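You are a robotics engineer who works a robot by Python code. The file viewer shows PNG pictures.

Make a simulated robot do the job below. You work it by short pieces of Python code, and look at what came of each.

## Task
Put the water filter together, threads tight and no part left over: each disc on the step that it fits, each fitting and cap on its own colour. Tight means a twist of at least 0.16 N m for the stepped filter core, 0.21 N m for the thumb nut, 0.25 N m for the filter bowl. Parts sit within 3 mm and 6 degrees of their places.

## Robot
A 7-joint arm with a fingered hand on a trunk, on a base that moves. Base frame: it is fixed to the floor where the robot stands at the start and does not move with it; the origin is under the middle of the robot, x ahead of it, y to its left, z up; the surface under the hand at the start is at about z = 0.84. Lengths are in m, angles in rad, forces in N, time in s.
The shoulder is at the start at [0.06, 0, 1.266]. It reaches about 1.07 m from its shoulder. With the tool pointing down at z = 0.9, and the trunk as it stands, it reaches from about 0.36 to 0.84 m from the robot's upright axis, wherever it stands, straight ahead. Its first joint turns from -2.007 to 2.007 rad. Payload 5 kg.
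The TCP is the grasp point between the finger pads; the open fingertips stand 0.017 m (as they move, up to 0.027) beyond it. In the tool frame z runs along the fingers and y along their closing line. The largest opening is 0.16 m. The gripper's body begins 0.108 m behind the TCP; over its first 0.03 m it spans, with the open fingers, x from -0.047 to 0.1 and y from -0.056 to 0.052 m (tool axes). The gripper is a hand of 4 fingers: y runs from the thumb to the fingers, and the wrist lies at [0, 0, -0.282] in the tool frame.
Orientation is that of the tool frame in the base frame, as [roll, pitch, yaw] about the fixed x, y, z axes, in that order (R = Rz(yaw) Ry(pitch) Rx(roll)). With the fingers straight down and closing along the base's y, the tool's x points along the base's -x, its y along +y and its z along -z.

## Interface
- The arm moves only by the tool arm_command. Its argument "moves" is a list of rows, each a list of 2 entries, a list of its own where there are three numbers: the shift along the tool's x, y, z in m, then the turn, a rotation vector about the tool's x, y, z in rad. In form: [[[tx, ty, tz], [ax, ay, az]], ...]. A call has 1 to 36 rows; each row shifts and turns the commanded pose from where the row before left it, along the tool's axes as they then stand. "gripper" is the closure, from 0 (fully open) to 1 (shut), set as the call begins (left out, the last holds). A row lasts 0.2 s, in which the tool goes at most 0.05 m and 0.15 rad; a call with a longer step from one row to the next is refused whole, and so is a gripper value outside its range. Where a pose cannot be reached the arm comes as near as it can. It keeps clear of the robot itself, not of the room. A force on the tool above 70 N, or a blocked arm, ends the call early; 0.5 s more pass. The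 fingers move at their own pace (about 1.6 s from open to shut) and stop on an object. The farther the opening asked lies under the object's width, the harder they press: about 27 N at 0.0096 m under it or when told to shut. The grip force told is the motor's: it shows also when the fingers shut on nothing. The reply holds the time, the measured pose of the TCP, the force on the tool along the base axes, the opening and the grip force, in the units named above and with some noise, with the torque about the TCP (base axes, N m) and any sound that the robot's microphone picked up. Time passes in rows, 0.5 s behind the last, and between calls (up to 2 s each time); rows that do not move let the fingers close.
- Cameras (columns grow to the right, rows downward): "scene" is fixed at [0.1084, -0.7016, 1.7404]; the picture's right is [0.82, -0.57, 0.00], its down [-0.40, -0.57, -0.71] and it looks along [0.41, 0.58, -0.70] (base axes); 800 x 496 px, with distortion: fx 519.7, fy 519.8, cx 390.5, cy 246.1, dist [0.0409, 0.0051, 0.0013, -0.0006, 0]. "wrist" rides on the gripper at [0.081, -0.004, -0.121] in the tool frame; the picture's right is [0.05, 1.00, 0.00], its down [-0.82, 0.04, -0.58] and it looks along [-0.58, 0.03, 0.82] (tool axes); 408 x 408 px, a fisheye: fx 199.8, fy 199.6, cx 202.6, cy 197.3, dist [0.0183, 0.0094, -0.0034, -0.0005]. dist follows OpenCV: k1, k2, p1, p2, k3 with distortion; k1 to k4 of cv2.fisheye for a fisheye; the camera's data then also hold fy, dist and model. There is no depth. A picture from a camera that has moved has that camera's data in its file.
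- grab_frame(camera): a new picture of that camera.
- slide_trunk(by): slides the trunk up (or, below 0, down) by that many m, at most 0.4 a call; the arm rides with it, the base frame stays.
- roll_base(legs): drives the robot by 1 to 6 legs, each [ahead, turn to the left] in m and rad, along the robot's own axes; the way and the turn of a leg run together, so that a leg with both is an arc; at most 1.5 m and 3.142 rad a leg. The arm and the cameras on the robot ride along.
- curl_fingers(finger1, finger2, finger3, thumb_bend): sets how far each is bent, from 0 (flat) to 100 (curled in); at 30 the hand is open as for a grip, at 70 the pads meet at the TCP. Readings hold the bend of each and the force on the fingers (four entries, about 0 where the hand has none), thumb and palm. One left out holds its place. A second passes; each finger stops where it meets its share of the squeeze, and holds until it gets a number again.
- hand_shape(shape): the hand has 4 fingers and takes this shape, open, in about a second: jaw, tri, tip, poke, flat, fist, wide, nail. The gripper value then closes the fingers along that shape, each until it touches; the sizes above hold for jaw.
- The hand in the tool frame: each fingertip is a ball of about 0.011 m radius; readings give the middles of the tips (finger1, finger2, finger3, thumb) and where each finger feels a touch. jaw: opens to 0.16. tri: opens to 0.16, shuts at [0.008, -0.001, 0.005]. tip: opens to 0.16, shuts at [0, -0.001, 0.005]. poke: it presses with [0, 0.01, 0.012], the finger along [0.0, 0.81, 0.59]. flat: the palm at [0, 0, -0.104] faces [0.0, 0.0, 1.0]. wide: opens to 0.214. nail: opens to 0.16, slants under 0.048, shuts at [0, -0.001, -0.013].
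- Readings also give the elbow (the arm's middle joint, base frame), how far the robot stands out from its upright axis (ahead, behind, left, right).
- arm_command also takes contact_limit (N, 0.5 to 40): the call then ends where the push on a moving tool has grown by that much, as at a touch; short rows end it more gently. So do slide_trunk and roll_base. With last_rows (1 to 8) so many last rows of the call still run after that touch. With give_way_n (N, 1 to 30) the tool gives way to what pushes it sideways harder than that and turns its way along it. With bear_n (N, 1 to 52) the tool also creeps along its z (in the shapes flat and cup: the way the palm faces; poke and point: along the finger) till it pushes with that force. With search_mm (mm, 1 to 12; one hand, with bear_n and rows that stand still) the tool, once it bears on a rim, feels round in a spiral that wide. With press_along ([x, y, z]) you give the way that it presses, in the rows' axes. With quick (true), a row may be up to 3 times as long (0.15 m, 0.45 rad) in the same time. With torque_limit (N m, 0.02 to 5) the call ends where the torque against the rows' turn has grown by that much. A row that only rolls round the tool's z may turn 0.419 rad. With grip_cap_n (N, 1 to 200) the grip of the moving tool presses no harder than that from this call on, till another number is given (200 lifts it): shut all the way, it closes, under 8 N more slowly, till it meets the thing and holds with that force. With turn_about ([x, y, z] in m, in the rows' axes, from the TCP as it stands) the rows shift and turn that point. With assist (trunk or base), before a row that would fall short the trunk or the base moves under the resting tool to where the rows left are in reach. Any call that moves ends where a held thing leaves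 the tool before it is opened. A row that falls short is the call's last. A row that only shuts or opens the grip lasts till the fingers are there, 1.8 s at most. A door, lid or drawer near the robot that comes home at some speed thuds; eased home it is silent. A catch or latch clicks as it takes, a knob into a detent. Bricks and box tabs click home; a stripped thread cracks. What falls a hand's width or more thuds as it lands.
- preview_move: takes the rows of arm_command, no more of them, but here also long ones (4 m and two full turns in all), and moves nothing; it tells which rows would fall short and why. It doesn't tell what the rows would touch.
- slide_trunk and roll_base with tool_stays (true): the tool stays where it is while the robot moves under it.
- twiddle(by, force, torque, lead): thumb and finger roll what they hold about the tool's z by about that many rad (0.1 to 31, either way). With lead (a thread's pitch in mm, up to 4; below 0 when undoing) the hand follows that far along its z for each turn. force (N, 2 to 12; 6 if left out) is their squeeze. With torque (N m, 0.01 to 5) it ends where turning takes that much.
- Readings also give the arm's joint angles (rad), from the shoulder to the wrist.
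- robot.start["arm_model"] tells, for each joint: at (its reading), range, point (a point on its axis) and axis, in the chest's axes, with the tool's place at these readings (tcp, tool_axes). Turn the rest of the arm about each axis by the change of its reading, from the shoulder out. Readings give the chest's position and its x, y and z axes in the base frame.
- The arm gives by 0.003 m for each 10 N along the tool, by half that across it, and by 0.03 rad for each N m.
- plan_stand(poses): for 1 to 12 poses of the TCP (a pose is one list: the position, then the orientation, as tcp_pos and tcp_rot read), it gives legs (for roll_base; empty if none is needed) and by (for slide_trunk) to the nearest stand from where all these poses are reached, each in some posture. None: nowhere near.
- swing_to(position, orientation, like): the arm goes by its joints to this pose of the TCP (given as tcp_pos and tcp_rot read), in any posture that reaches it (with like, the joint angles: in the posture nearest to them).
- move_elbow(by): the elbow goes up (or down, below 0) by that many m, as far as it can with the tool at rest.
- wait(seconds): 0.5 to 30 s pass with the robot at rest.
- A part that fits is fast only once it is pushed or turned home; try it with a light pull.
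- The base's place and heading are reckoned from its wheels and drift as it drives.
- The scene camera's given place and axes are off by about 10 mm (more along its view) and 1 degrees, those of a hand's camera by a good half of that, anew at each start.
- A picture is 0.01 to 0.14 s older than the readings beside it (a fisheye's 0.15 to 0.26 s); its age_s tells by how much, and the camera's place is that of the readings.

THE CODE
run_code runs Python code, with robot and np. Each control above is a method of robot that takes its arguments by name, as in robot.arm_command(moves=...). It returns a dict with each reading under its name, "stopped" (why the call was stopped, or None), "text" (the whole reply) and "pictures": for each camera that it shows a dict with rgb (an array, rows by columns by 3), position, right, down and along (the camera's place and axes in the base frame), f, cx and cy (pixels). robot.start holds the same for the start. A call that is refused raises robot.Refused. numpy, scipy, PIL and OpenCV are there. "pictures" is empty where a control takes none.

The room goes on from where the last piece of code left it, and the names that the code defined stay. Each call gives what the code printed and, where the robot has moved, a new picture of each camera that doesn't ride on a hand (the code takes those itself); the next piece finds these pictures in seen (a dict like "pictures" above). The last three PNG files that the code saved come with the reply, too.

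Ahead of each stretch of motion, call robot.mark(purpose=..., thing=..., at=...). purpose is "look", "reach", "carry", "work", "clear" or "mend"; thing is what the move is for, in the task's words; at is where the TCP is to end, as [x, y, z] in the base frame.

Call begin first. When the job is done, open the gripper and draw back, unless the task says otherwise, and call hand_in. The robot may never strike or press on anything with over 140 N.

Request:
begin()

```text
The code runs in /workdir/runs/start0.
clock: 0.0
tcp_pos: [0.3789, 0.392, 1.0829]
tcp_rot: [-3.141, 0.001, 3.141]
contact_force: [-0.5, 0.7, -0.4]
moment: [-0.03, 0.03, 0.0]
opening: 0.1601
grasp_force: 0.0
shape: jaw
bend: [30.0, 30.0, 30.0, 30.0]
finger forces: [0.1, 0.0, 0.1, 0.0, 0.0, 0.0]
fingertips: [[0.0311, 0.0899, 0.007], [0.0004, 0.0894, 0.0065], [-0.0298, 0.0898, 0.0066], [-0.0001, -0.0921, 0.0042]]
joint angles: [-0.595, 0.433, 0.351, 1.911, -0.454, 0.969, -0.778]
elbow: [0.2136, 0.1191, 1.6022]
trunk travel left (down, up): [-0.875, 0.115]
robot x, y, heading: [-0.0008, -0.0022, 0.002]
stands out: [0.446, 0.302, 0.494, 0.345]
chest position: [0.0004, -0.0006, 1.266]
chest axes: [[1.0, 0.0, 0.0], [0.0, 1.0, -0.0002], [0.0, 0.0002, 1.0]]
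at 0 s; pictures: scene
```

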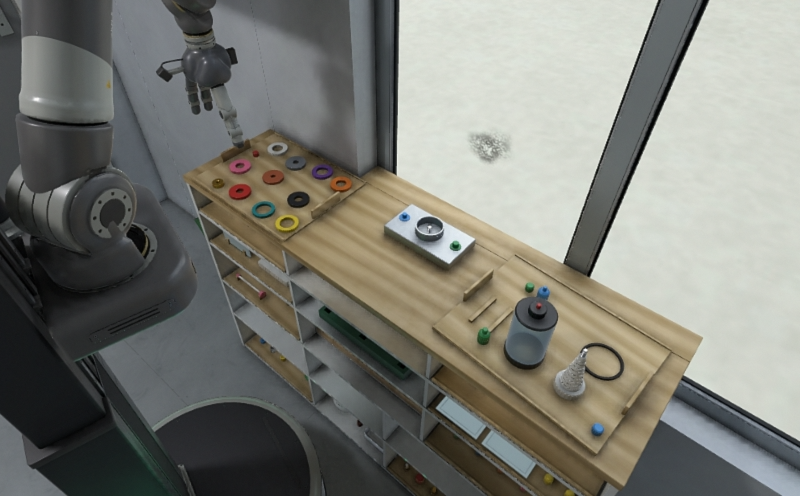

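```python
import cv2, json
from PIL import Image
print(robot.start.keys())
print(robot.start['arm_model'])
def save(a,name,box=None,s=1):
    im=Image.fromarray(a)
    if box: im=im.crop(box)
    if s!=1: im=im.resize((int(im.width*s),int(im.height*s)),Image.LANCZOS)
    im.save(name)
r=robot.grab_frame(camera='scene')
print(r.keys()); P=r['pictures']['scene']; print({k:v for k,v in P.items() if k!='rgb'})
S0=P
save(P['rgb'],'a.png',(170,110,390,260),5)
save(P['rgb'],'b.png',(420,240,700,470),4)
r=robot.grab_frame(camera='wrist');W0=r['pictures']['wrist'];print({k:v for k,v in W0.items() if k!='rgb'})
save(W0['rgb'],'c.png',None,2.5)
```

```text
dict_keys(['stopped', 'text', 'clock', 'tcp_pos', 'tcp_rot', 'contact_force', 'moment', 'opening', 'grasp_force', 'shape', 'bend', 'finger forces', 'fingertips', 'joint angles', 'elbow', 'trunk travel left (down, up)', 'robot x, y, heading', 'stands out', 'chest position', 'chest axes', 'pictures', 'arm_model'])
{'at': [-0.59498, 0.43337, 0.35046, 1.91166, -0.45379, 0.96813, -0.77894], 'range': [[-1.95477, 1.95477], [-0.31416, 2.70526], [-2.56563, 2.56563], [0.03491, 2.56563], [-2.86234, 2.86234], [-2.86234, 2.86234], [-3.00197, 3.00197]], 'point': [[0.06, -0.0002, -0.0999], [0.06, -0.0002, 0.0001], [0.1003, 0.0271, 0.1054], [0.2148, 0.1209, 0.3356], [0.2808, 0.2202, 0.2793], [0.3791, 0.3912, 0.0989], [0.3791, 0.3912, 0.0289]], 'axis': [[0.0, 0.0002, -1.0], [-0.5605, 0.8281, 0.0001], [0.3477, 0.2352, 0.9076], [-0.7845, 0.6032, 0.1442], [0.3677, 0.6397, -0.675], [-0.6162, 0.6085, -0.5], [0.0, 0.0003, -1.0]], 'slides': [False, False, False, False, False, False, False], 'tcp': [0.3791, 0.3913, -0.1828], 'tool_axes': [[-1.0, 0.0001, 0.0], [0.0001, 1.0, 0.0003], [0.0, 0.0003, -1.0]]}
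dict_keys(['stopped', 'text', 'taken', 'pictures'])
{'position': array([ 0.1084, -0.7016,  1.7404]), 'right': array([ 0.8198, -0.5727,  0.    ]), 'down': array([-0.4017, -0.5749, -0.7128]), 'along': array([ 0.4082,  0.5844, -0.7013]), 'f': 519.7, 'cx': 390.5, 'cy': 246.1, 'fy': 519.8, 'dist': array([ 0.0409,  0.0051,  0.0013, -0.0006,  0.    ]), 'model': 'radial', 'age_s': 0.019}
{'position': array([0.2972, 0.388 , 1.204 ]), 'right': array([-5.090e-02,  9.987e-01,  1.000e-04]), 'down': array([0.815 , 0.0414, 0.5779]), 'along': array([ 0.5772,  0.0295, -0.8161]), 'f': 199.8, 'cx': 202.6, 'cy': 197.3, 'fy': 199.6, 'dist': array([ 0.0183,  0.0094, -0.0034, -0.0005]), 'model': 'fisheye', 'age_s': 0.212}
at 0 s; pictures: a.png, b.png, c.png
```

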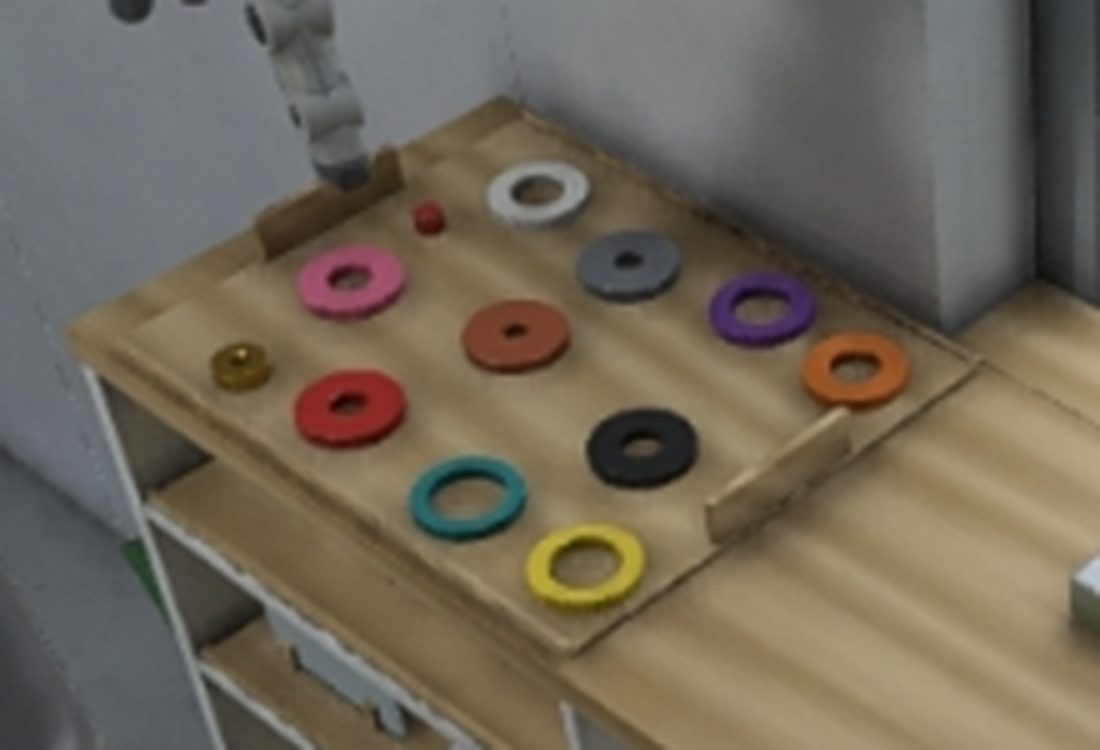

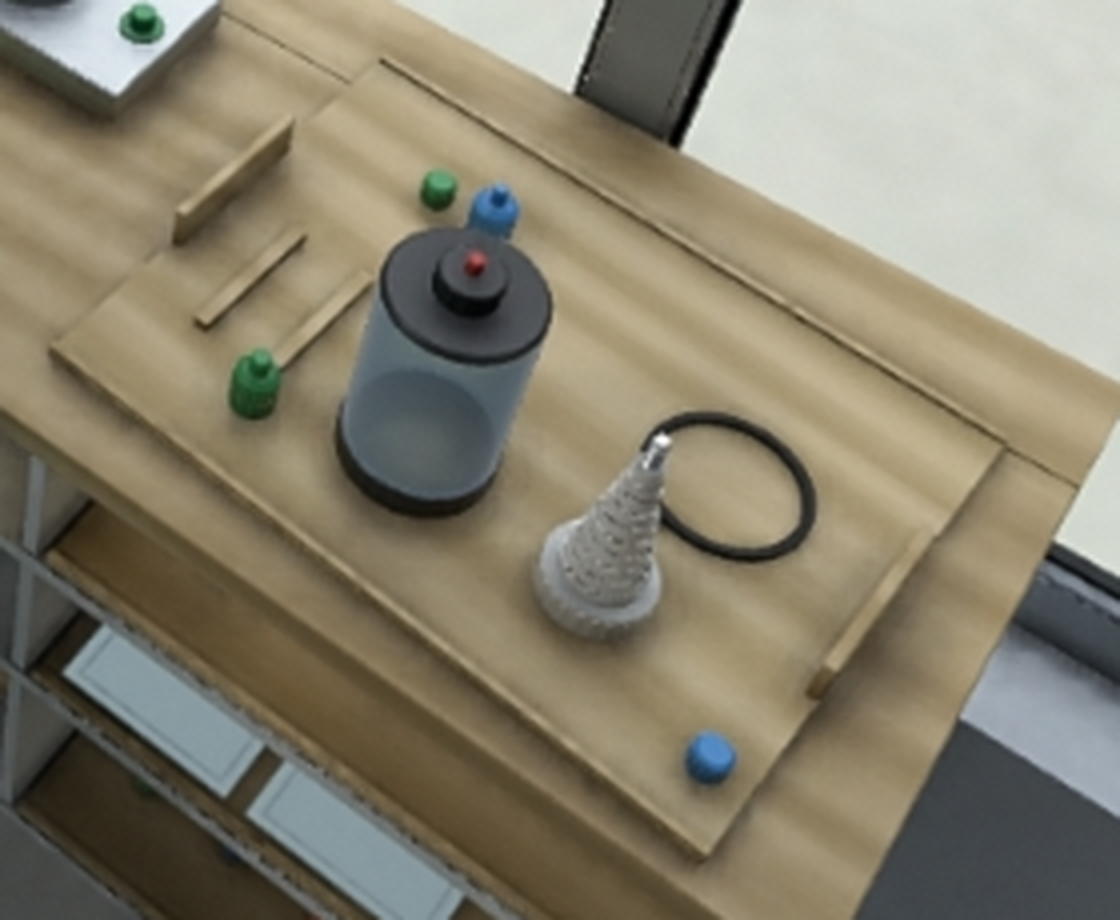

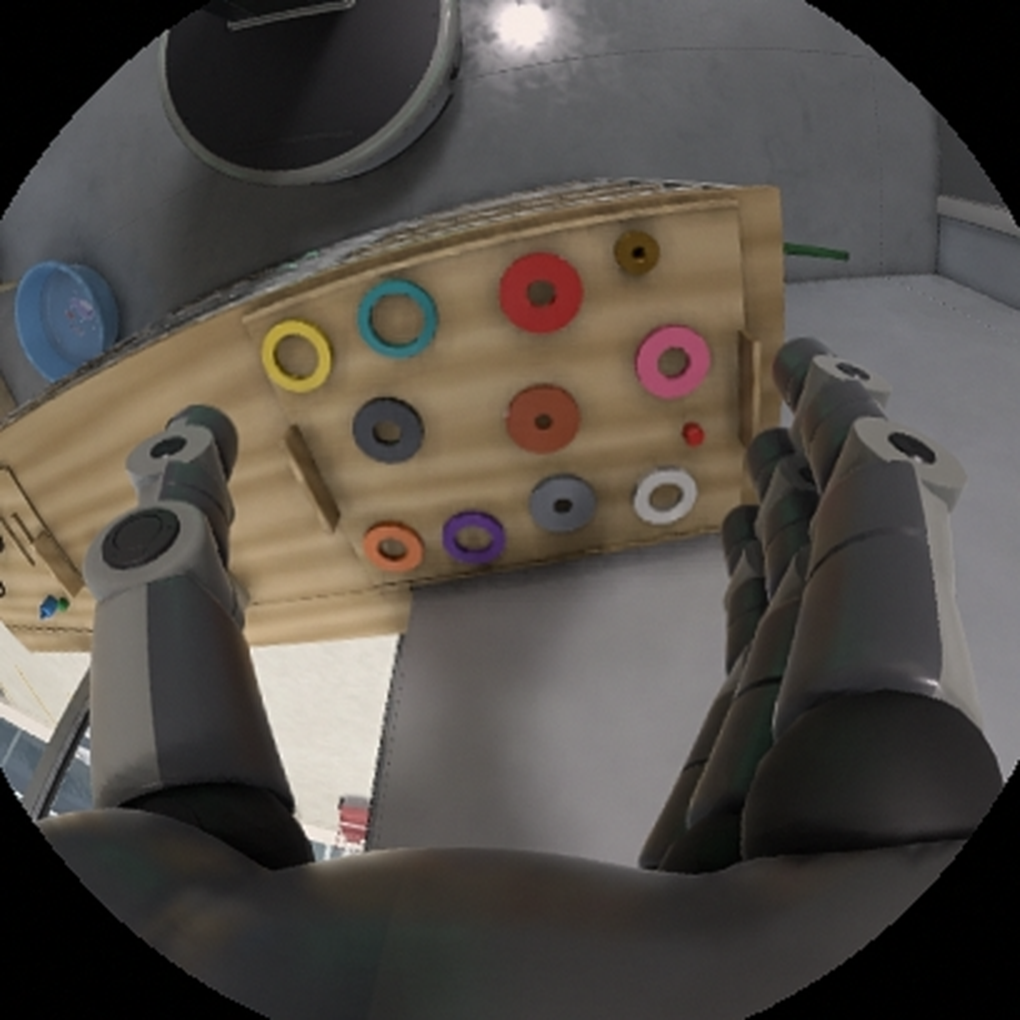

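```python
def avg(cam,n=8):
    ps=[robot.grab_frame(camera=cam)['pictures'][cam] for _ in range(n)]
    P=dict(ps[-1]); P['rgb']=np.clip(np.mean([p['rgb'].astype(float) for p in ps],0)+.5,0,255).astype(np.uint8)
    for k in ['position','right','down','along']: P[k]=np.mean([p[k] for p in ps],0)
    return P
S0=avg('scene',12); W0=avg('wrist',8)
save(S0['rgb'],'a.png',(375,195,485,275),10)
save(S0['rgb'],'b.png',(540,330,640,410),10)
save(S0['rgb'],'c.png',(465,275,575,375),10)
```

```text
at 0 s; pictures: a.png, b.png, c.png
```

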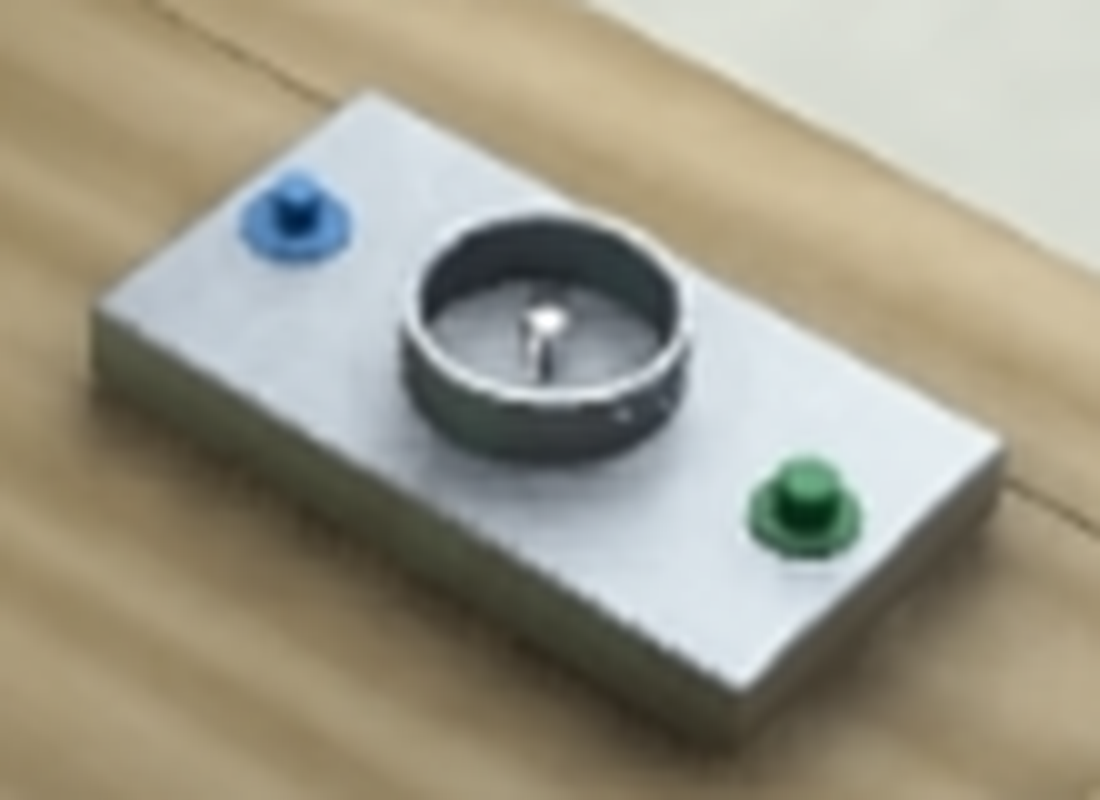

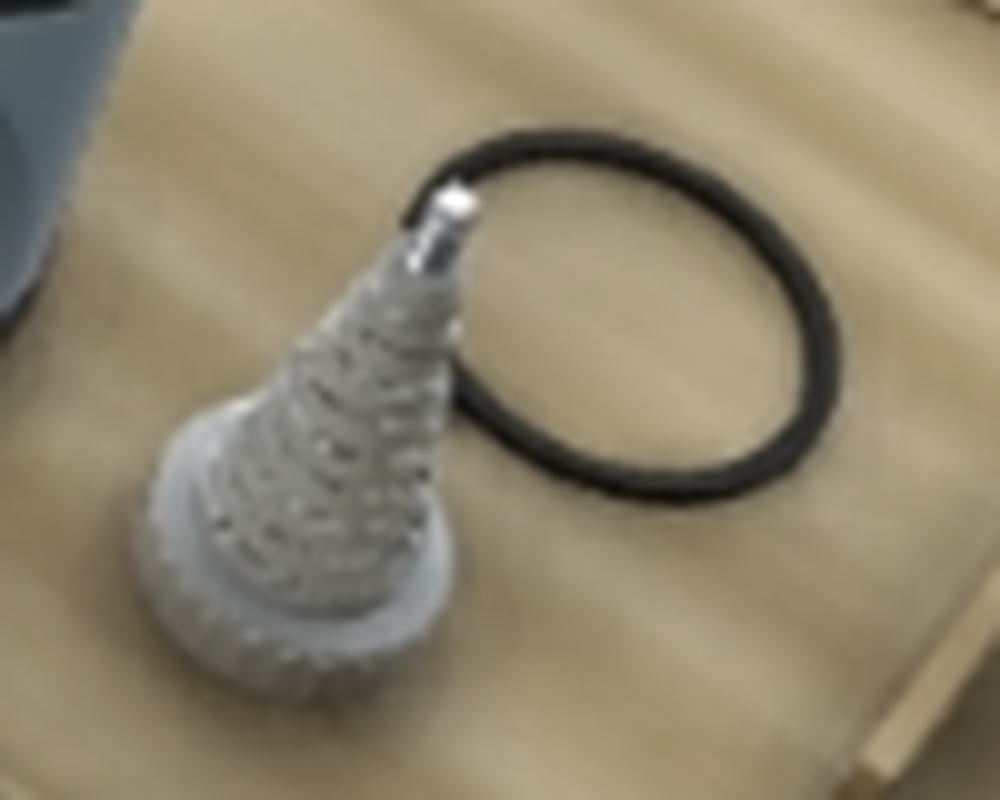

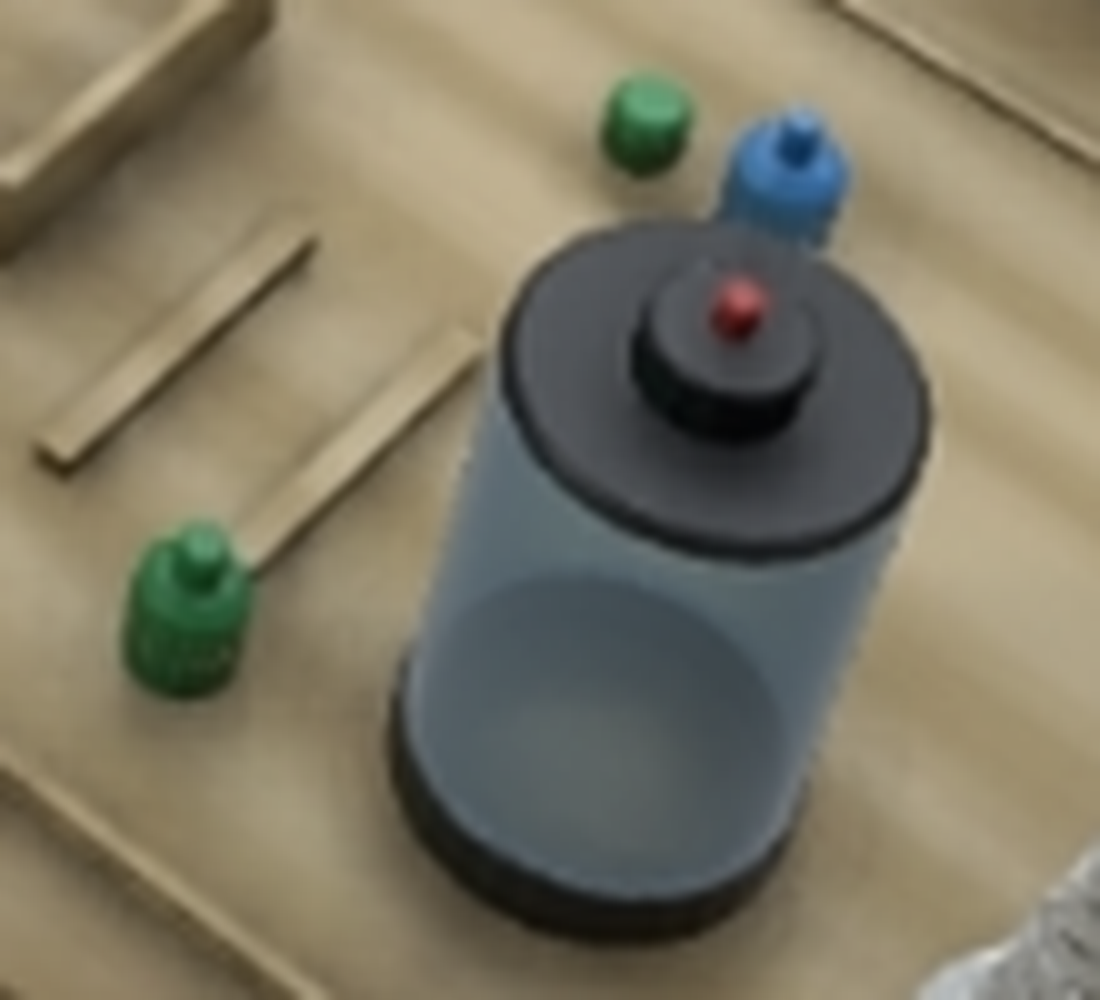

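```python
from scipy.spatial.transform import Rotation as Rot
from scipy.optimize import least_squares
np.set_printoptions(precision=4,suppress=True,linewidth=160)
def camR(P):
    M=np.stack([P['right'],P['down'],P['along']],1)
    u,s,vt=np.linalg.svd(M); return u@vt
def K(P): return np.array([[P['f'],0,P['cx']],[0,P['fy'],P['cy']],[0,0,1.]])
def proj(P,X):
    X=np.atleast_2d(np.array(X,float)); c=(X-P['position'])@camR(P)
    d=np.array(P['dist'],float)
    if P['model']=='fisheye':
        r=np.hypot(c[:,0],c[:,1])+1e-12; th=np.arctan2(r,c[:,2])
        td=th*(1+d[0]*th**2+d[1]*th**4+d[2]*th**6+d[3]*th**8)
        x=c[:,0]/r*td;y=c[:,1]/r*td
    else:
        a=c[:,0]/c[:,2];b=c[:,1]/c[:,2];r2=a*a+b*b
        k=1+d[0]*r2+d[1]*r2**2+d[4]*r2**3
        x=a*k+2*d[2]*a*b+d[3]*(r2+2*a*a); y=b*k+d[2]*(r2+2*b*b)+2*d[3]*a*b
    return np.stack([P['f']*x+P['cx'],P['fy']*y+P['cy']],1)
def ray(P,uv):
    uv=np.atleast_2d(np.array(uv,float)); d=np.array(P['dist'],float)
    if P['model']=='fisheye':
        x=(uv[:,0]-P['cx'])/P['f'];y=(uv[:,1]-P['cy'])/P['fy'];td=np.hypot(x,y)+1e-12;th=td.copy()
        for _ in range(20): th=td/(1+d[0]*th**2+d[1]*th**4+d[2]*th**6+d[3]*th**8)
        c=np.stack([np.sin(th)*x/td,np.sin(th)*y/td,np.cos(th)],1)
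    else:
        n=cv2.undistortPoints(uv.reshape(-1,1,2),K(P),d).reshape(-1,2)
        c=np.c_[n,np.ones(len(n))]; c/=np.linalg.norm(c,axis=1)[:,None]
    return c@camR(P).T
def onz(P,uv,z):
    d=ray(P,uv); t=(z-P['position'][2])/d[:,2]; o=P['position']+d*t[:,None]
    return o[0] if len(o)==1 else o
def tri(obs):
    A=np.zeros((3,3));b=np.zeros(3)
    for P,uv in obs:
        d=ray(P,uv)[0];M=np.eye(3)-np.outer(d,d);A+=M;b+=M@P['position']
    X=np.linalg.solve(A,b); return X,[np.round(proj(P,X)[0]-uv,1) for P,uv in obs]
def cu(p,box,s): return np.array([box[0]+(p[0]+.5)/s-.5,box[1]+(p[1]+.5)/s-.5])
dS=dict(white=(538,190),grey=(629,262),purple=(762,306),orange=(855,368),pink=(351,279),brown=(516,333),black=(642,445),red=(350,405),teal=(468,494),yellow=(586,563),nut=(241,356),rcap=(429,213))
dW=dict(white=(665,496),grey=(563,504),purple=(474,538),orange=(393,547),pink=(673,362),brown=(543,419),black=(388,430),red=(541,292),teal=(398,319),yellow=(296,356),nut=(637,252),rcap=(694,435))
for k in dS:
    a=cu(dS[k],(170,110),5);b=cu(dW[k],(0,0),2.5)
    print(k,tri([(S0,a),(W0,b)]),onz(S0,a,.85),onz(W0,b,.85))
for k,p,z in [('blueport',(297,225),.865),('greenport',(805,515),.865),('collar top',(548,307),.89),('stud top',(547,320),.885),('c1',(95,312),.865),('c2',(368,90),.865),('c3',(1003,443),.865),('c4',(742,692),.865)]:
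    print(k,onz(S0,cu(p,(375,195),10),z))
for k,p,z in [('oring',(622,315),.847),('core base',(297,530),.86),('core top',(455,200),.95)]:
    print(k,onz(S0,cu(p,(540,330),10),z))
for k,p,z in [('gcap',(648,100),.86),('bfit',(790,165),.87),('gfit',(193,575),.87),('bowl base',(595,760),.85),('bowl top',(718,385),.97)]:
    print(k,onz(S0,cu(p,(465,275),10),z))
print('bcap',onz(S0,cu((712,750),(420,240),4),.86))
```

```text
white (array([0.5597, 0.5455, 0.8617]), [array([-4.1,  5.8]), array([0.7, 9.2])]) [0.5893 0.583  0.85  ] [0.5426 0.5426 0.85  ]
grey (array([0.5717, 0.4531, 0.8611]), [array([-3.9,  5.6]), array([0.7, 8.7])]) [0.5997 0.4859 0.85  ] [0.5559 0.4506 0.85  ]
purple (array([0.6152, 0.3751, 0.8595]), [array([-3.5,  5.6]), array([0.9, 7.8])]) [0.642  0.4043 0.85  ] [0.5993 0.3725 0.85  ]
orange (array([0.6293, 0.2969, 0.8605]), [array([-3.4,  5.5]), array([0.8, 7.2])]) [0.6558 0.3245 0.85  ] [0.6155 0.2944 0.85  ]
pink (array([0.4274, 0.5114, 0.8803]), [array([-6.1,  3.9]), array([-1.6, 10.7])]) [0.4605 0.5618 0.85  ] [0.4169 0.5217 0.85  ]
brown (array([0.4858, 0.4249, 0.8686]), [array([-5.2,  4.9]), array([-0.2, 10. ])]) [0.5156 0.461  0.85  ] [0.4734 0.4253 0.85  ]
black (array([0.5002, 0.3033, 0.8658]), [array([-4.8,  4.8]), array([0.1, 8.8])]) [0.5271 0.332  0.85  ] [0.4887 0.3007 0.85  ]
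red (array([0.384 , 0.4117, 0.8799]), [array([-6.3,  3.1]), array([-1.8, 10.6])]) [0.413  0.4533 0.85  ] [0.3721 0.4157 0.85  ]
teal (array([0.4069, 0.3163, 0.873 ]), [array([-5.8,  3.6]), array([-0.8,  9.7])]) [0.4333 0.348  0.85  ] [0.3957 0.3135 0.85  ]
yellow (array([0.434 , 0.236 , 0.8703]), [array([-5.2,  3.9]), array([-0.2,  8.5])]) [0.4592 0.2637 0.85  ] [0.4243 0.2298 0.85  ]
nut (array([0.3491, 0.4656, 0.8965]), [array([-6.8,  2.1]), array([-3.2, 10.8])]) [0.3812 0.5284 0.85  ] [0.3366 0.4805 0.85  ]
rcap (array([0.4912, 0.5491, 0.8727]), [array([-5.3,  5.2]), array([-0.3, 10.5])]) [0.5254 0.5978 0.85  ] [0.479  0.5542 0.85  ]
blueport [0.707  0.0942 0.865 ]
greenport [ 0.7451 -0.0608  0.865 ]
collar top [0.7222 0.0121 0.89  ]
stud top [0.7228 0.0128 0.885 ]
c1 [0.6463 0.0966 0.865 ]
c2 [0.7537 0.1268 0.865 ]
c3 [ 0.8007 -0.0691  0.865 ]
c4 [ 0.6953 -0.0974  0.865 ]
oring [ 0.7864 -0.4643  0.847 ]
core base [ 0.6877 -0.464   0.86  ]
core top [ 0.7032 -0.4593  0.95  ]
gcap [ 0.8057 -0.2467  0.86  ]
bfit [ 0.8094 -0.2829  0.87  ]
gfit [ 0.6281 -0.2902  0.87  ]
bowl base [ 0.6757 -0.3609  0.85  ]
bowl top [ 0.6778 -0.3609  0.97  ]
bcap [ 0.6601 -0.5517  0.86  ]
at 0 s; pictures: none, as the robot has not moved
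```

```python
st=robot.start
def RT(r): return Rot.from_euler('xyz',r['tcp_rot']).as_matrix(), np.array(r['tcp_pos'])
R0,p0=RT(st)
tips=np.array(st['fingertips'])@R0.T+p0
print(tips, proj(S0,tips), proj(W0,tips))
def overlay(P,name,box,s,pts=[],curves=[],gain=1.0):
    a=P['rgb']
    if gain!=1: a=(255*(a/255.)**(1/gain)).astype(np.uint8)
    im=Image.fromarray(a).crop(box); im=np.array(im.resize((int(im.width*s),int(im.height*s)),Image.BICUBIC))
    f=lambda uv:(np.atleast_2d(uv)-np.array(box[:2])+.5)*s-.5
    for c in curves:
        for q in f(c): cv2.circle(im,(int(round(q[0])),int(round(q[1]))),1,(0,255,0),-1)
    for p in pts:
        for q in f(p): cv2.drawMarker(im,(int(round(q[0])),int(round(q[1]))),(255,0,255),cv2.MARKER_CROSS,10,1)
    Image.fromarray(im).save(name)
def ball(P,c,r,n=40):
    v=c-P['position'];d=np.linalg.norm(v);v/=d
    a=np.cross(v,[0.3,0.5,.1]);a/=np.linalg.norm(a);b=np.cross(v,a);t=np.linspace(0,2*np.pi,n,endpoint=False)
    rr=r*np.sqrt(1-r*r/d/d)
    return proj(P,c-v*r*r/d+rr*(np.outer(np.cos(t),a)+np.outer(np.sin(t),b)))
def circ(c,r,n=60):
    t=np.linspace(0,2*np.pi,n,endpoint=False); return np.array(c)+r*np.c_[np.cos(t),np.sin(t),0*t]
overlay(S0,'a.png',(145,20,275,160),7,[proj(S0,tips),proj(S0,W0['position'])],[ball(S0,t,.011) for t in tips],1.5)
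overlay(W0,'b.png',(30,120,380,260),4,[proj(W0,tips)],[ball(W0,t,.011) for t in tips],1.5)
```

```text
[[0.3479 0.4819 1.0758]
 [0.3786 0.4814 1.0763]
 [0.4088 0.4818 1.0763]
 [0.3789 0.2999 1.0788]] [[189.4535 119.7852]
 [201.9887 115.9086]
 [213.9887 112.2247]
 [232.0364 150.3179]] [[319.8809 160.1721]
 [308.0623 193.0512]
 [297.4122 219.9068]
 [ 89.959  185.8154]]
at 0 s; pictures: a.png, b.png
```

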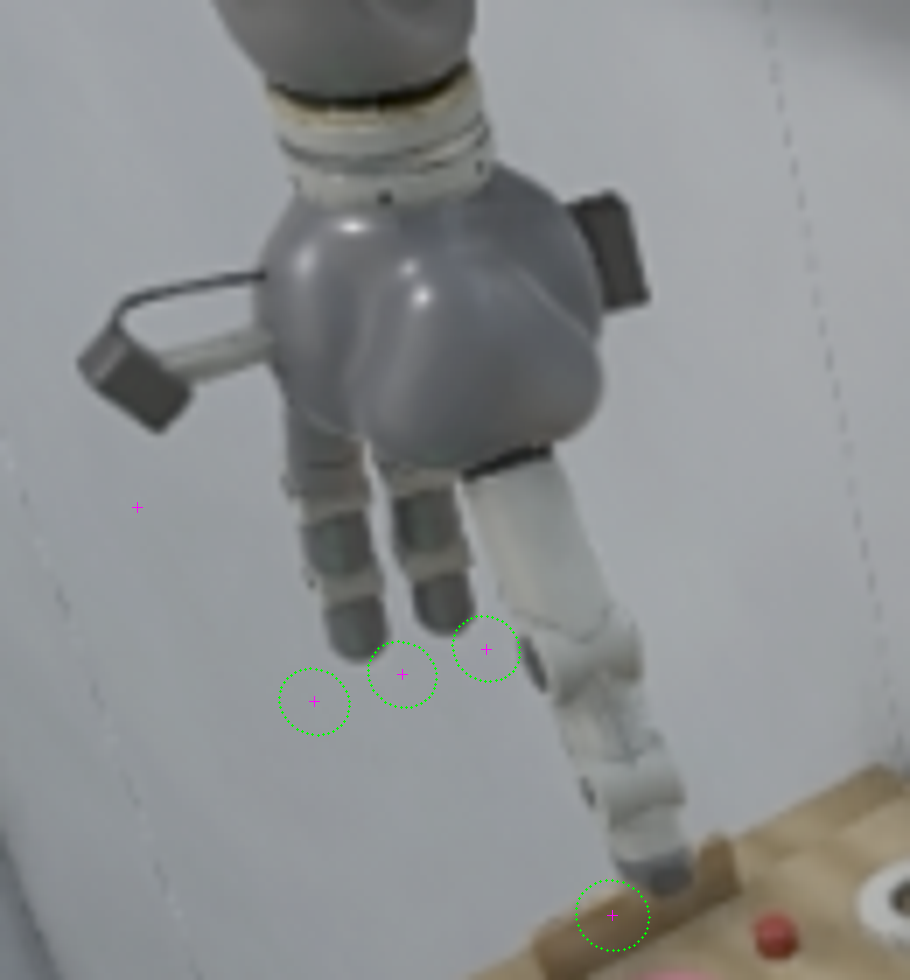

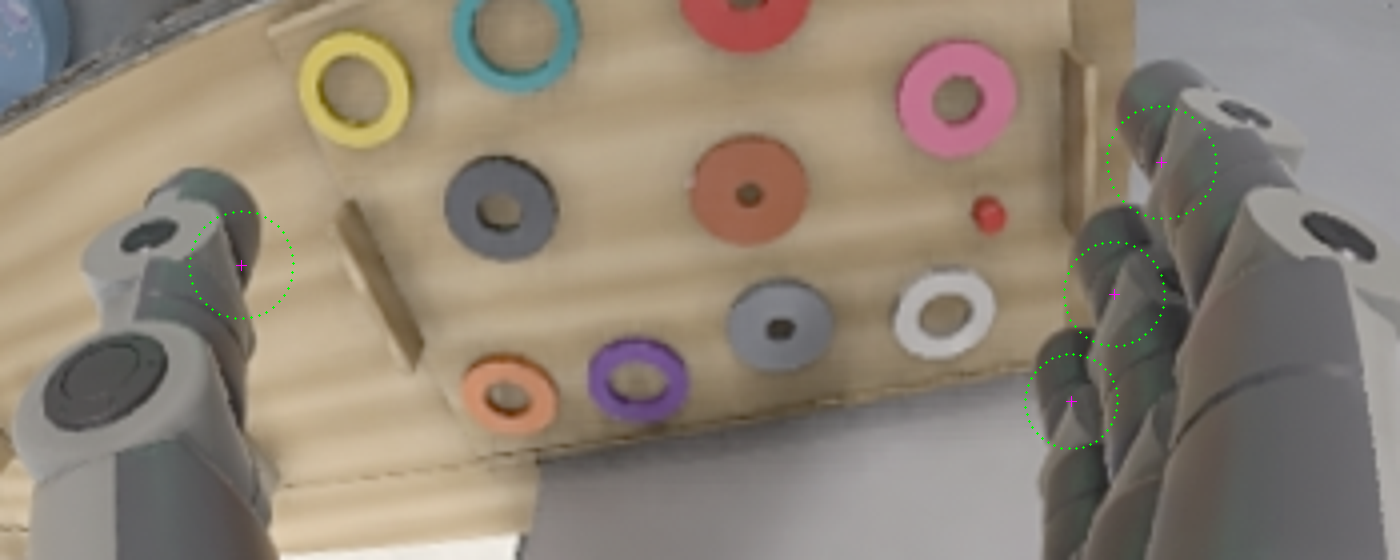

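```python
# nominal wrist cam in tool frame
Rc0=R0.T@camR(W0); pc0=R0.T@(W0['position']-p0); print(Rc0,pc0)
def corr(P,d):
    Q=dict(P);R=camR(P); R2=R@Rot.from_rotvec(d[3:6]).as_matrix()
    Q['position']=P['position']+R@d[:3];Q['right'],Q['down'],Q['along']=R2.T; return Q
wt=[cu(p,(30,120),4) for p in [(1171,115),(1124,258),(1079,376),(207,221)]]
stp={0:cu((357,630),(145,20),7),1:cu((443,603),(145,20),7),3:cu((655,860),(145,20),7)}
names=[k for k in dS if k not in('nut','rcap')]
def res(x):
    S=corr(S0,x[:6]);W=corr(W0,x[6:12]);z=x[12]
    r=[x[:3]/np.array([.01,.01,.015]),x[3:6]/.017,x[6:9]/.006,x[9:12]/.01,[(z-.853)/.01]]
    for i,k in enumerate(names):
        X=[x[13+2*i],x[14+2*i],z]
        r.append((proj(S,X)[0]-cu(dS[k],(170,110),5))/.5);r.append((proj(W,X)[0]-cu(dW[k],(0,0),2.5))/.5)
    r.append(((proj(W,tips)-np.array(wt))/1.2).ravel())
    for i in stp: r.append((proj(S,tips[i])[0]-stp[i])/.8)
    return np.concatenate(r)
x0=np.r_[np.zeros(12),.85,np.concatenate([onz(W0,cu(dW[k],(0,0),2.5),.85)[:2] for k in names])]
s=least_squares(res,x0);x=s.x
print(x[:13]);print(np.round(s.fun,1)); print(np.sqrt(np.diag(np.linalg.inv(s.jac.T@s.jac)))[:15])
dSc=x[:6].copy();dWc=x[6:12].copy()
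for i,k in enumerate(names):print(k,x[13+2*i:15+2*i])
S=corr(S0,dSc)
for k,p,z in [('blueport',(297,225),.865),('greenport',(805,515),.865),('collar top',(548,307),.89),('c1',(95,312),.865),('c2',(368,90),.865),('c3',(1003,443),.865),('c4',(742,692),.865)]:
    print(k,onz(S,cu(p,(375,195),10),z))
for k,p,z in [('oring',(622,315),.847),('core base',(297,530),.86),('core top',(455,200),.95)]:
    print(k,onz(S,cu(p,(540,330),10),z))
for k,p,z in [('gcap',(648,100),.86),('bfit',(790,165),.87),('gfit',(193,575),.87),('bowl base',(595,760),.85),('bowl top',(718,385),.97)]:
    print(k,onz(S,cu(p,(465,275),10),z))
print('bcap',onz(S,cu((712,750),(420,240),4),.86))
print('counter',onz(S,[(184,175),(625,485),(702,338)],.84))
```

```text
[[ 0.0515 -0.8156 -0.5763]
 [ 0.9987  0.0416  0.0303]
 [-0.0008 -0.5771  0.8166]] [ 0.0816 -0.0041 -0.1212]
[ 0.0005 -0.0064  0.0071 -0.0155 -0.0098 -0.0194  0.0028  0.0058  0.0089 -0.011   0.0001 -0.0012  0.8559]
[ 0.1 -0.6  0.5 -0.9 -0.6 -1.1  0.5  1.   1.5 -1.1  0.  -0.1  0.3  0.   0.4  0.2  0.1 -0.1 -0.1 -0.1  0.  -0.2 -0.2 -0.2  0.2  0.   0.   0.  -0.  -0.   0.1
  0.   0.1 -0.3 -0.  -0.1  0.2 -0.3 -0.4 -0.3  0.1 -0.2  0.2 -0.   0.2  0.1 -0.1 -0.  -0.1  0.7  0.4  0.4 -0.5  0.3  0.1 -0.2 -0.3 -0.1 -0.8  0.1  0.8  0.2
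  0.2  0.6  0.4 -0.3 -1.2]
[0.0067 0.006  0.0126 0.0048 0.0055 0.0052 0.0017 0.001  0.001  0.0058 0.0082 0.0044 0.0031 0.0031 0.0033]
white [0.5511 0.5433]
grey [0.5643 0.4528]
purple [0.6075 0.3761]
orange [0.6233 0.2997]
pink [0.4274 0.5219]
brown [0.4832 0.4279]
black [0.4983 0.3058]
red [0.3839 0.4183]
teal [0.4068 0.3187]
yellow [0.4344 0.2374]
blueport [0.6837 0.0853 0.865 ]
greenport [ 0.7259 -0.0645  0.865 ]
collar top [0.7009 0.0061 0.89  ]
c1 [0.624  0.0865 0.865 ]
c2 [0.7284 0.1176 0.865 ]
c3 [ 0.7808 -0.0716  0.865 ]
c4 [ 0.6781 -0.1011  0.865 ]
oring [ 0.7797 -0.4596  0.847 ]
core base [ 0.6819 -0.461   0.86  ]
core top [ 0.6969 -0.4548  0.95  ]
gcap [ 0.7915 -0.245   0.86  ]
bfit [ 0.7963 -0.2803  0.87  ]
gfit [ 0.6176 -0.2908  0.87  ]
bowl base [ 0.6669 -0.3596  0.85  ]
bowl top [ 0.6686 -0.3581  0.97  ]
bcap [ 0.6573 -0.5484  0.86  ]
counter [[ 0.2878  0.5855  0.84  ]
 [ 0.6284 -0.6361  0.84  ]
 [ 0.9997 -0.5318  0.84  ]]
at 0 s; pictures: none, as the robot has not moved
```

```python
from scipy.ndimage import map_coordinates, gaussian_filter
def samp(img,uv):
    return np.stack([map_coordinates(img[...,c],[uv[...,1],uv[...,0]],order=1,mode='nearest') for c in range(3)],-1)
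def topview(P,c,z,half,res=.0005):
    g=np.arange(-half,half+1e-9,res); # rows: x decreasing, cols: y decreasing
    XX,YY=np.meshgrid(c[0]-g,c[1]-g,indexing='ij')
    uv=proj(P,np.c_[XX.ravel(),YY.ravel(),np.full(XX.size,z)]).reshape(XX.shape+(2,)).astype(np.float32)
    return cv2.remap(P['rgb'],uv[...,0],uv[...,1],cv2.INTER_CUBIC)
W=corr(W0,dWc)
disc={k:x[13+2*i:15+2*i].copy() for i,k in enumerate(names)}
ims=[]
for k in names:
    t=topview(W,disc[k],.856,.04,.0003); ims.append(t)
    im=t.astype(float); n=t.shape[0]; g=(np.arange(n)-(n-1)/2)*.0003; rr=np.hypot(*np.meshgrid(g,g))
    col=np.median(im[(rr>.022)&(rr<.025)],0); bg=np.median(im[(rr>.033)&(rr<.038)],0)
    m=(np.linalg.norm(im-col,axis=2)<np.linalg.norm(im-bg,axis=2))
    # widths along y through the middle
    prof=m[n//2-3:n//2+4].mean(0)>.5; idx=np.where(prof)[0]
    print(k,'outer',round((idx[-1]-idx[0]+1)*.3,1),'hole',round(((idx[-1]-idx[0]+1)-len(idx))*.3,1))
Image.fromarray(np.vstack([np.hstack(ims[:5]),np.hstack(ims[5:])])).save('a.png')
poses=[[.78,-.46,.865,np.pi,0,np.pi],[.796,-.28,.87,np.pi,0,np.pi],[.657,-.548,.865,np.pi,0,np.pi],[.551,.543,.865,np.pi,0,np.pi],[.35,.48,.865,np.pi,0,np.pi],[.70,0,1.15,np.pi,0,np.pi],[.68,-.46,1.05,np.pi,0,np.pi]]
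print(robot.plan_stand(poses=poses)['text'])
```

```text
white outer 56.1 hole 33.6
grey outer 57.3 hole 1.5
purple outer 57.6 hole 30.0
orange outer 65.7 hole 31.2
pink outer 57.3 hole 27.6
brown outer 60.6 hole 0.0
black outer 60.0 hole 0.0
red outer 58.2 hole 0.0
teal outer 59.1 hole 36.3
yellow outer 56.7 hole 39.3
legs: [[0.0, -0.785], [0.2121, 0.0], [0.0, 1.833]]
by: -0.1
at 0 s; pictures: scene, a.png
```

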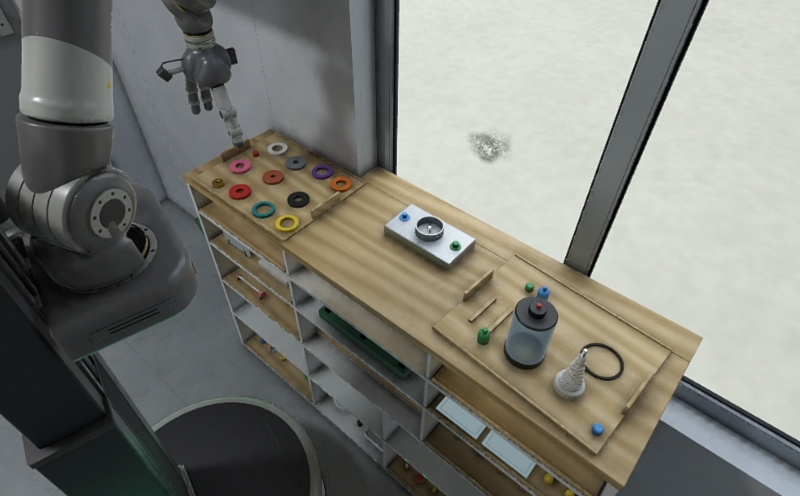

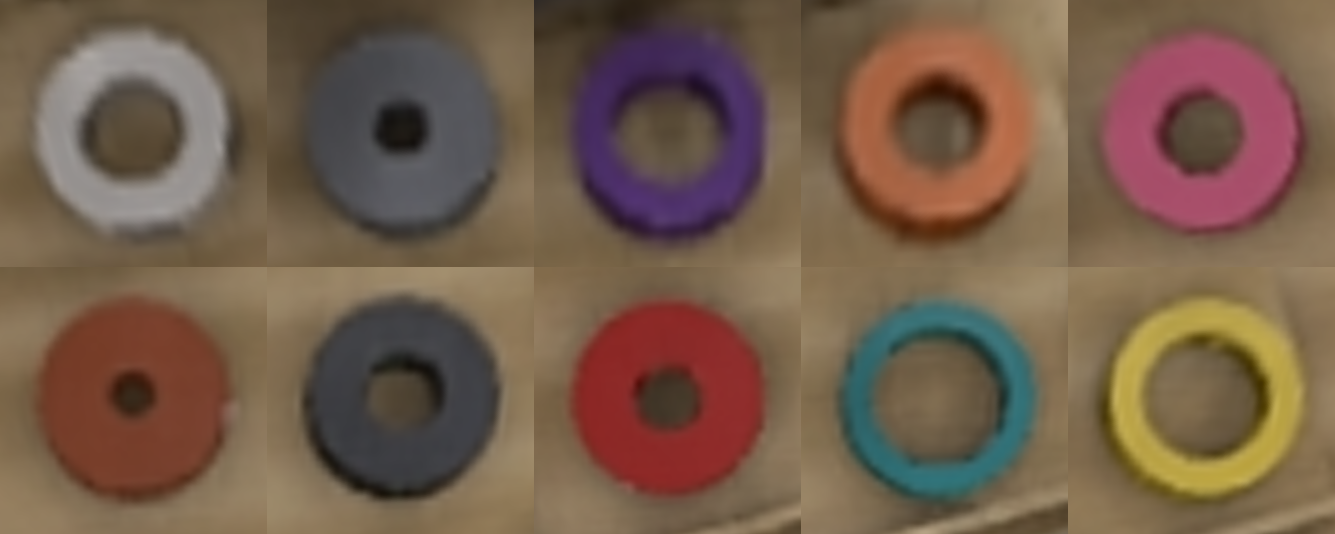

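```python
a=[(156,428),(185,411),(220,398),(255,402),(290,422),(312,452),(324,490)]
b=[cu(p,(0,0),2.5) for p in [(160,60),(175,125),(230,172),(300,185),(380,158),(440,100),(462,40)]]
for z in [0.1,0.2,0.25,0.3,0.35]:
    print(z);print(onz(S,a,z)[:,:2].round(3).tolist());print(onz(W,b,z)[:,:2].round(3).tolist())
save((255*(S0['rgb']/255.)**.6).astype(np.uint8),'a.png',(0,200,500,496),2.5)
print(onz(S,[(243,345),(312,403),(385,468)],0.0))
```

```text
0.1
[[-0.075, 0.373], [0.02, 0.379], [0.133, 0.359], [0.225, 0.279], [0.292, 0.149], [0.306, 0.02], [0.283, -0.102]]
[[-0.051, -0.403], [0.121, -0.365], [0.259, -0.224], [0.31, -0.053], [0.263, 0.126], [0.142, 0.248], [0.01, 0.287]]
0.2
[[-0.063, 0.308], [0.026, 0.313], [0.132, 0.295], [0.218, 0.22], [0.281, 0.097], [0.295, -0.024], [0.273, -0.138]]
[[-0.018, -0.331], [0.138, -0.296], [0.263, -0.168], [0.309, -0.013], [0.267, 0.15], [0.157, 0.261], [0.037, 0.296]]
0.25
[[-0.058, 0.276], [0.029, 0.281], [0.131, 0.263], [0.215, 0.19], [0.276, 0.071], [0.289, -0.045], [0.268, -0.156]]
[[-0.002, -0.295], [0.146, -0.262], [0.265, -0.14], [0.309, 0.007], [0.269, 0.162], [0.164, 0.268], [0.05, 0.301]]
0.3
[[-0.052, 0.243], [0.032, 0.248], [0.131, 0.231], [0.212, 0.16], [0.27, 0.046], [0.283, -0.067], [0.263, -0.174]]
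[[0.014, -0.258], [0.154, -0.227], [0.268, -0.112], [0.309, 0.027], [0.271, 0.175], [0.172, 0.274], [0.064, 0.306]]
0.35
[[-0.046, 0.211], [0.035, 0.215], [0.13, 0.199], [0.208, 0.131], [0.265, 0.02], [0.277, -0.089], [0.258, -0.192]]
[[0.031, -0.222], [0.163, -0.193], [0.27, -0.084], [0.309, 0.048], [0.273, 0.187], [0.179, 0.281], [0.077, 0.31]]
[[ 0.2896  0.5903  0.    ]
 [ 0.3998  0.2208  0.    ]
 [ 0.4928 -0.1166  0.    ]]
at 0 s; pictures: a.png
```

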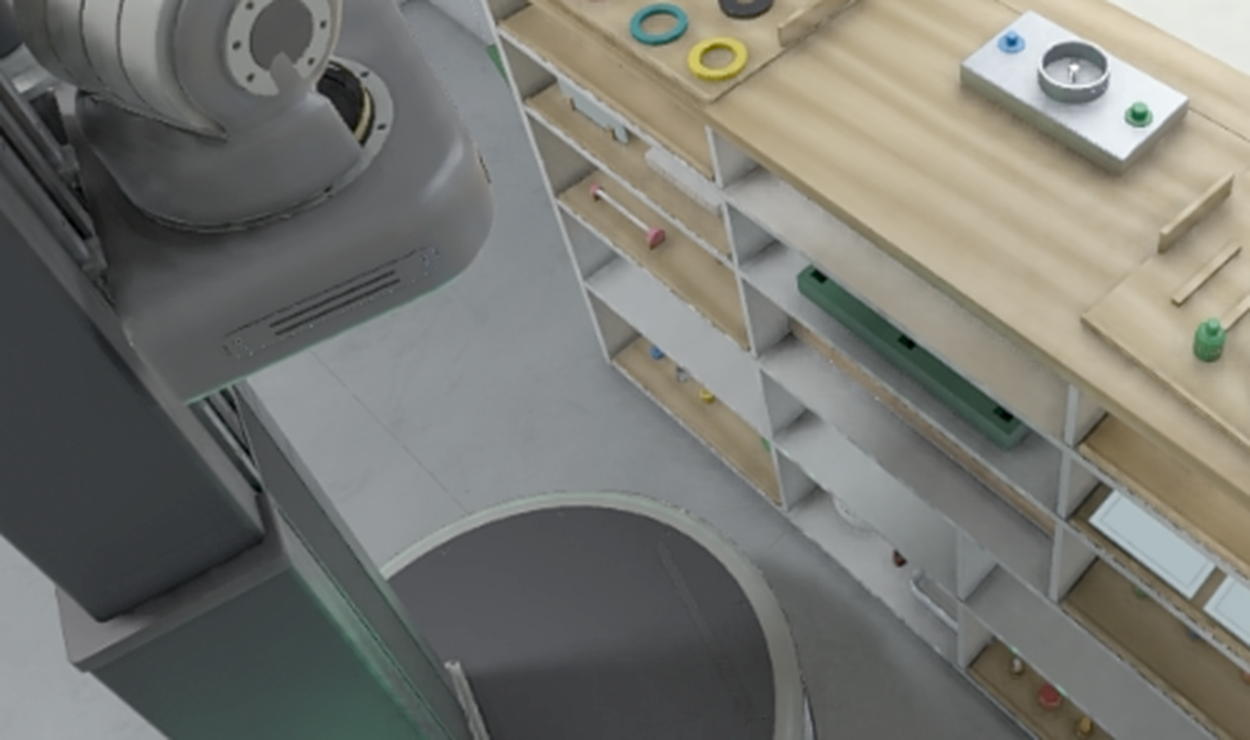

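```python
LOG=[]
def show(r,full=False):
    global last
    last=r; LOG.append({k:v for k,v in r.items() if k not in('pictures',)})
    if full: print(r['text']); return r
    print('t',r['clock'],'pos',r['tcp_pos'],'rot',r['tcp_rot'],'F',r['contact_force'],'M',r['moment'],'op',r['opening'],'gf',r['grasp_force'],'STOP:' if r['stopped'] else '',r['stopped'] or '')
    for ln in r['text'].split('\n'):
        if not any(ln.startswith(k) for k in ['clock','tcp_pos','tcp_rot','contact_force','moment','opening','grasp_force','shape','bend','finger','joint','elbow','trunk','robot x','stands','chest']) and ln.strip(): print('   >',ln)
    return r
V={}
def wshot(name,n=5):
    P=avg('wrist',n); P['r']={k:v for k,v in last.items() if k!='pictures'}; V[name]=P; return corr(P,dWc)
robot.mark(purpose='reach',thing='O-ring',at=[0.78,-0.46,0.875])
r=show(robot.roll_base(legs=[[0.09,-0.35]]),True)
W=wshot('w1');save(W['rgb'],'a.png',None,2.5)
```

```text
clock: 2.7
tcp_pos: [0.3984, 0.3788, 1.0836]
tcp_rot: [-3.141, 0.0, 3.108]
contact_force: [0.7, 0.3, 0.5]
moment: [-0.02, -0.05, 0.02]
opening: 0.1601
grasp_force: 0.0
shape: jaw
bend: [30.0, 30.0, 30.0, 30.0]
finger forces: [0.0, 0.0, 0.0, 0.1, 0.1, 0.1]
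fingertips: [[0.0311, 0.0899, 0.007], [0.0004, 0.0894, 0.0065], [-0.0298, 0.0898, 0.0066], [-0.0001, -0.0921, 0.0042]]
joint angles: [-0.595, 0.433, 0.351, 1.911, -0.454, 0.969, -0.778]
elbow: [0.2294, 0.1103, 1.6009]
the wrist leant on something, up to 5 N
trunk travel left (down, up): [-0.875, 0.115]
robot x, y, heading: [0.0102, -0.003, -0.033]
stands out: [0.445, 0.302, 0.494, 0.345]
chest position: [0.0086, 0.0, 1.2667]
chest axes: [[0.9995, -0.033, 0.0005], [0.033, 0.9995, -0.0003], [-0.0005, 0.0003, 1.0]]
stops so far: 1
stopped in leg 1: the robot was blocked (the scanner: something stands in an arm's way); the commanded pose is now the measured one
at 3 s; pictures: scene, a.png
```

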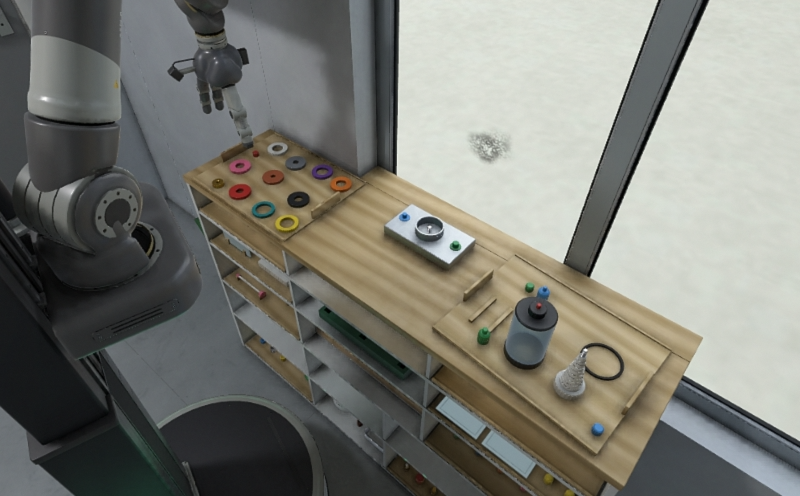

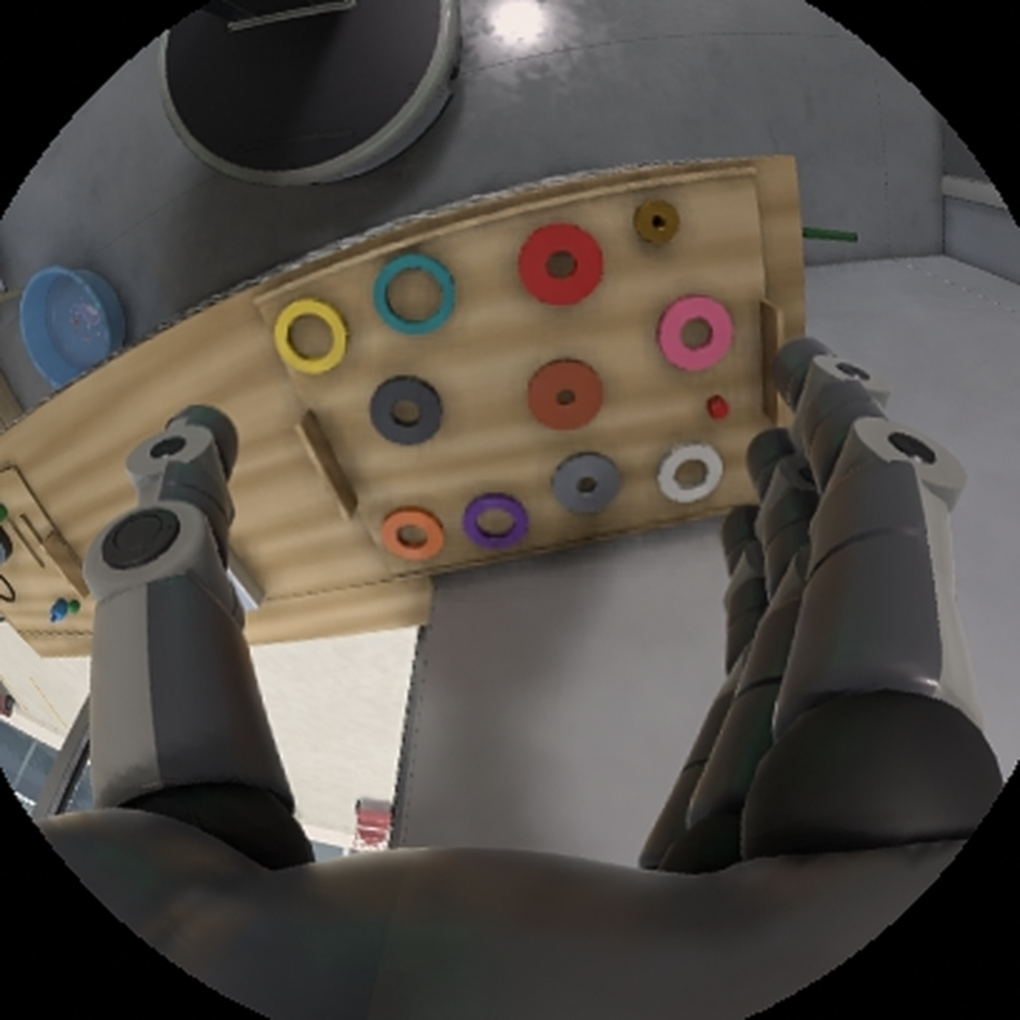

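```python
S1=avg('scene',10)
g=lambda a,k=.6:(255*(a/255.)**k).astype(np.uint8)
save(g(S1['rgb'],.8),'a.png',(0,0,420,220),3.2)
save(g(W['rgb'],.6),'b.png',None,3)
d=np.abs(S1['rgb'].astype(float)-S0['rgb']).sum(2); save(np.clip(d*6,0,255).astype(np.uint8),'c.png',(0,0,420,220),3.2)
S=corr(S0,dSc)
print('wall foot',onz(S,[(272,130),(360,175),(378,166)],.84))
print(proj(S,[[.398,.379,1.365],[.398,.379,1.3],[.6,.4,1.3],[.5,.4,1.3],[.45,.4,1.3]]))
```

```text
wall foot [[0.5863 0.6608 0.84  ]
 [0.6962 0.3197 0.84  ]
 [0.7611 0.3272 0.84  ]]
[[199.3903  -9.6684]
 [208.1559  25.1858]
 [295.1331   1.2376]
 [251.9562  10.9329]
 [229.112   16.    ]]
at 3 s; pictures: a.png, b.png, c.png
```

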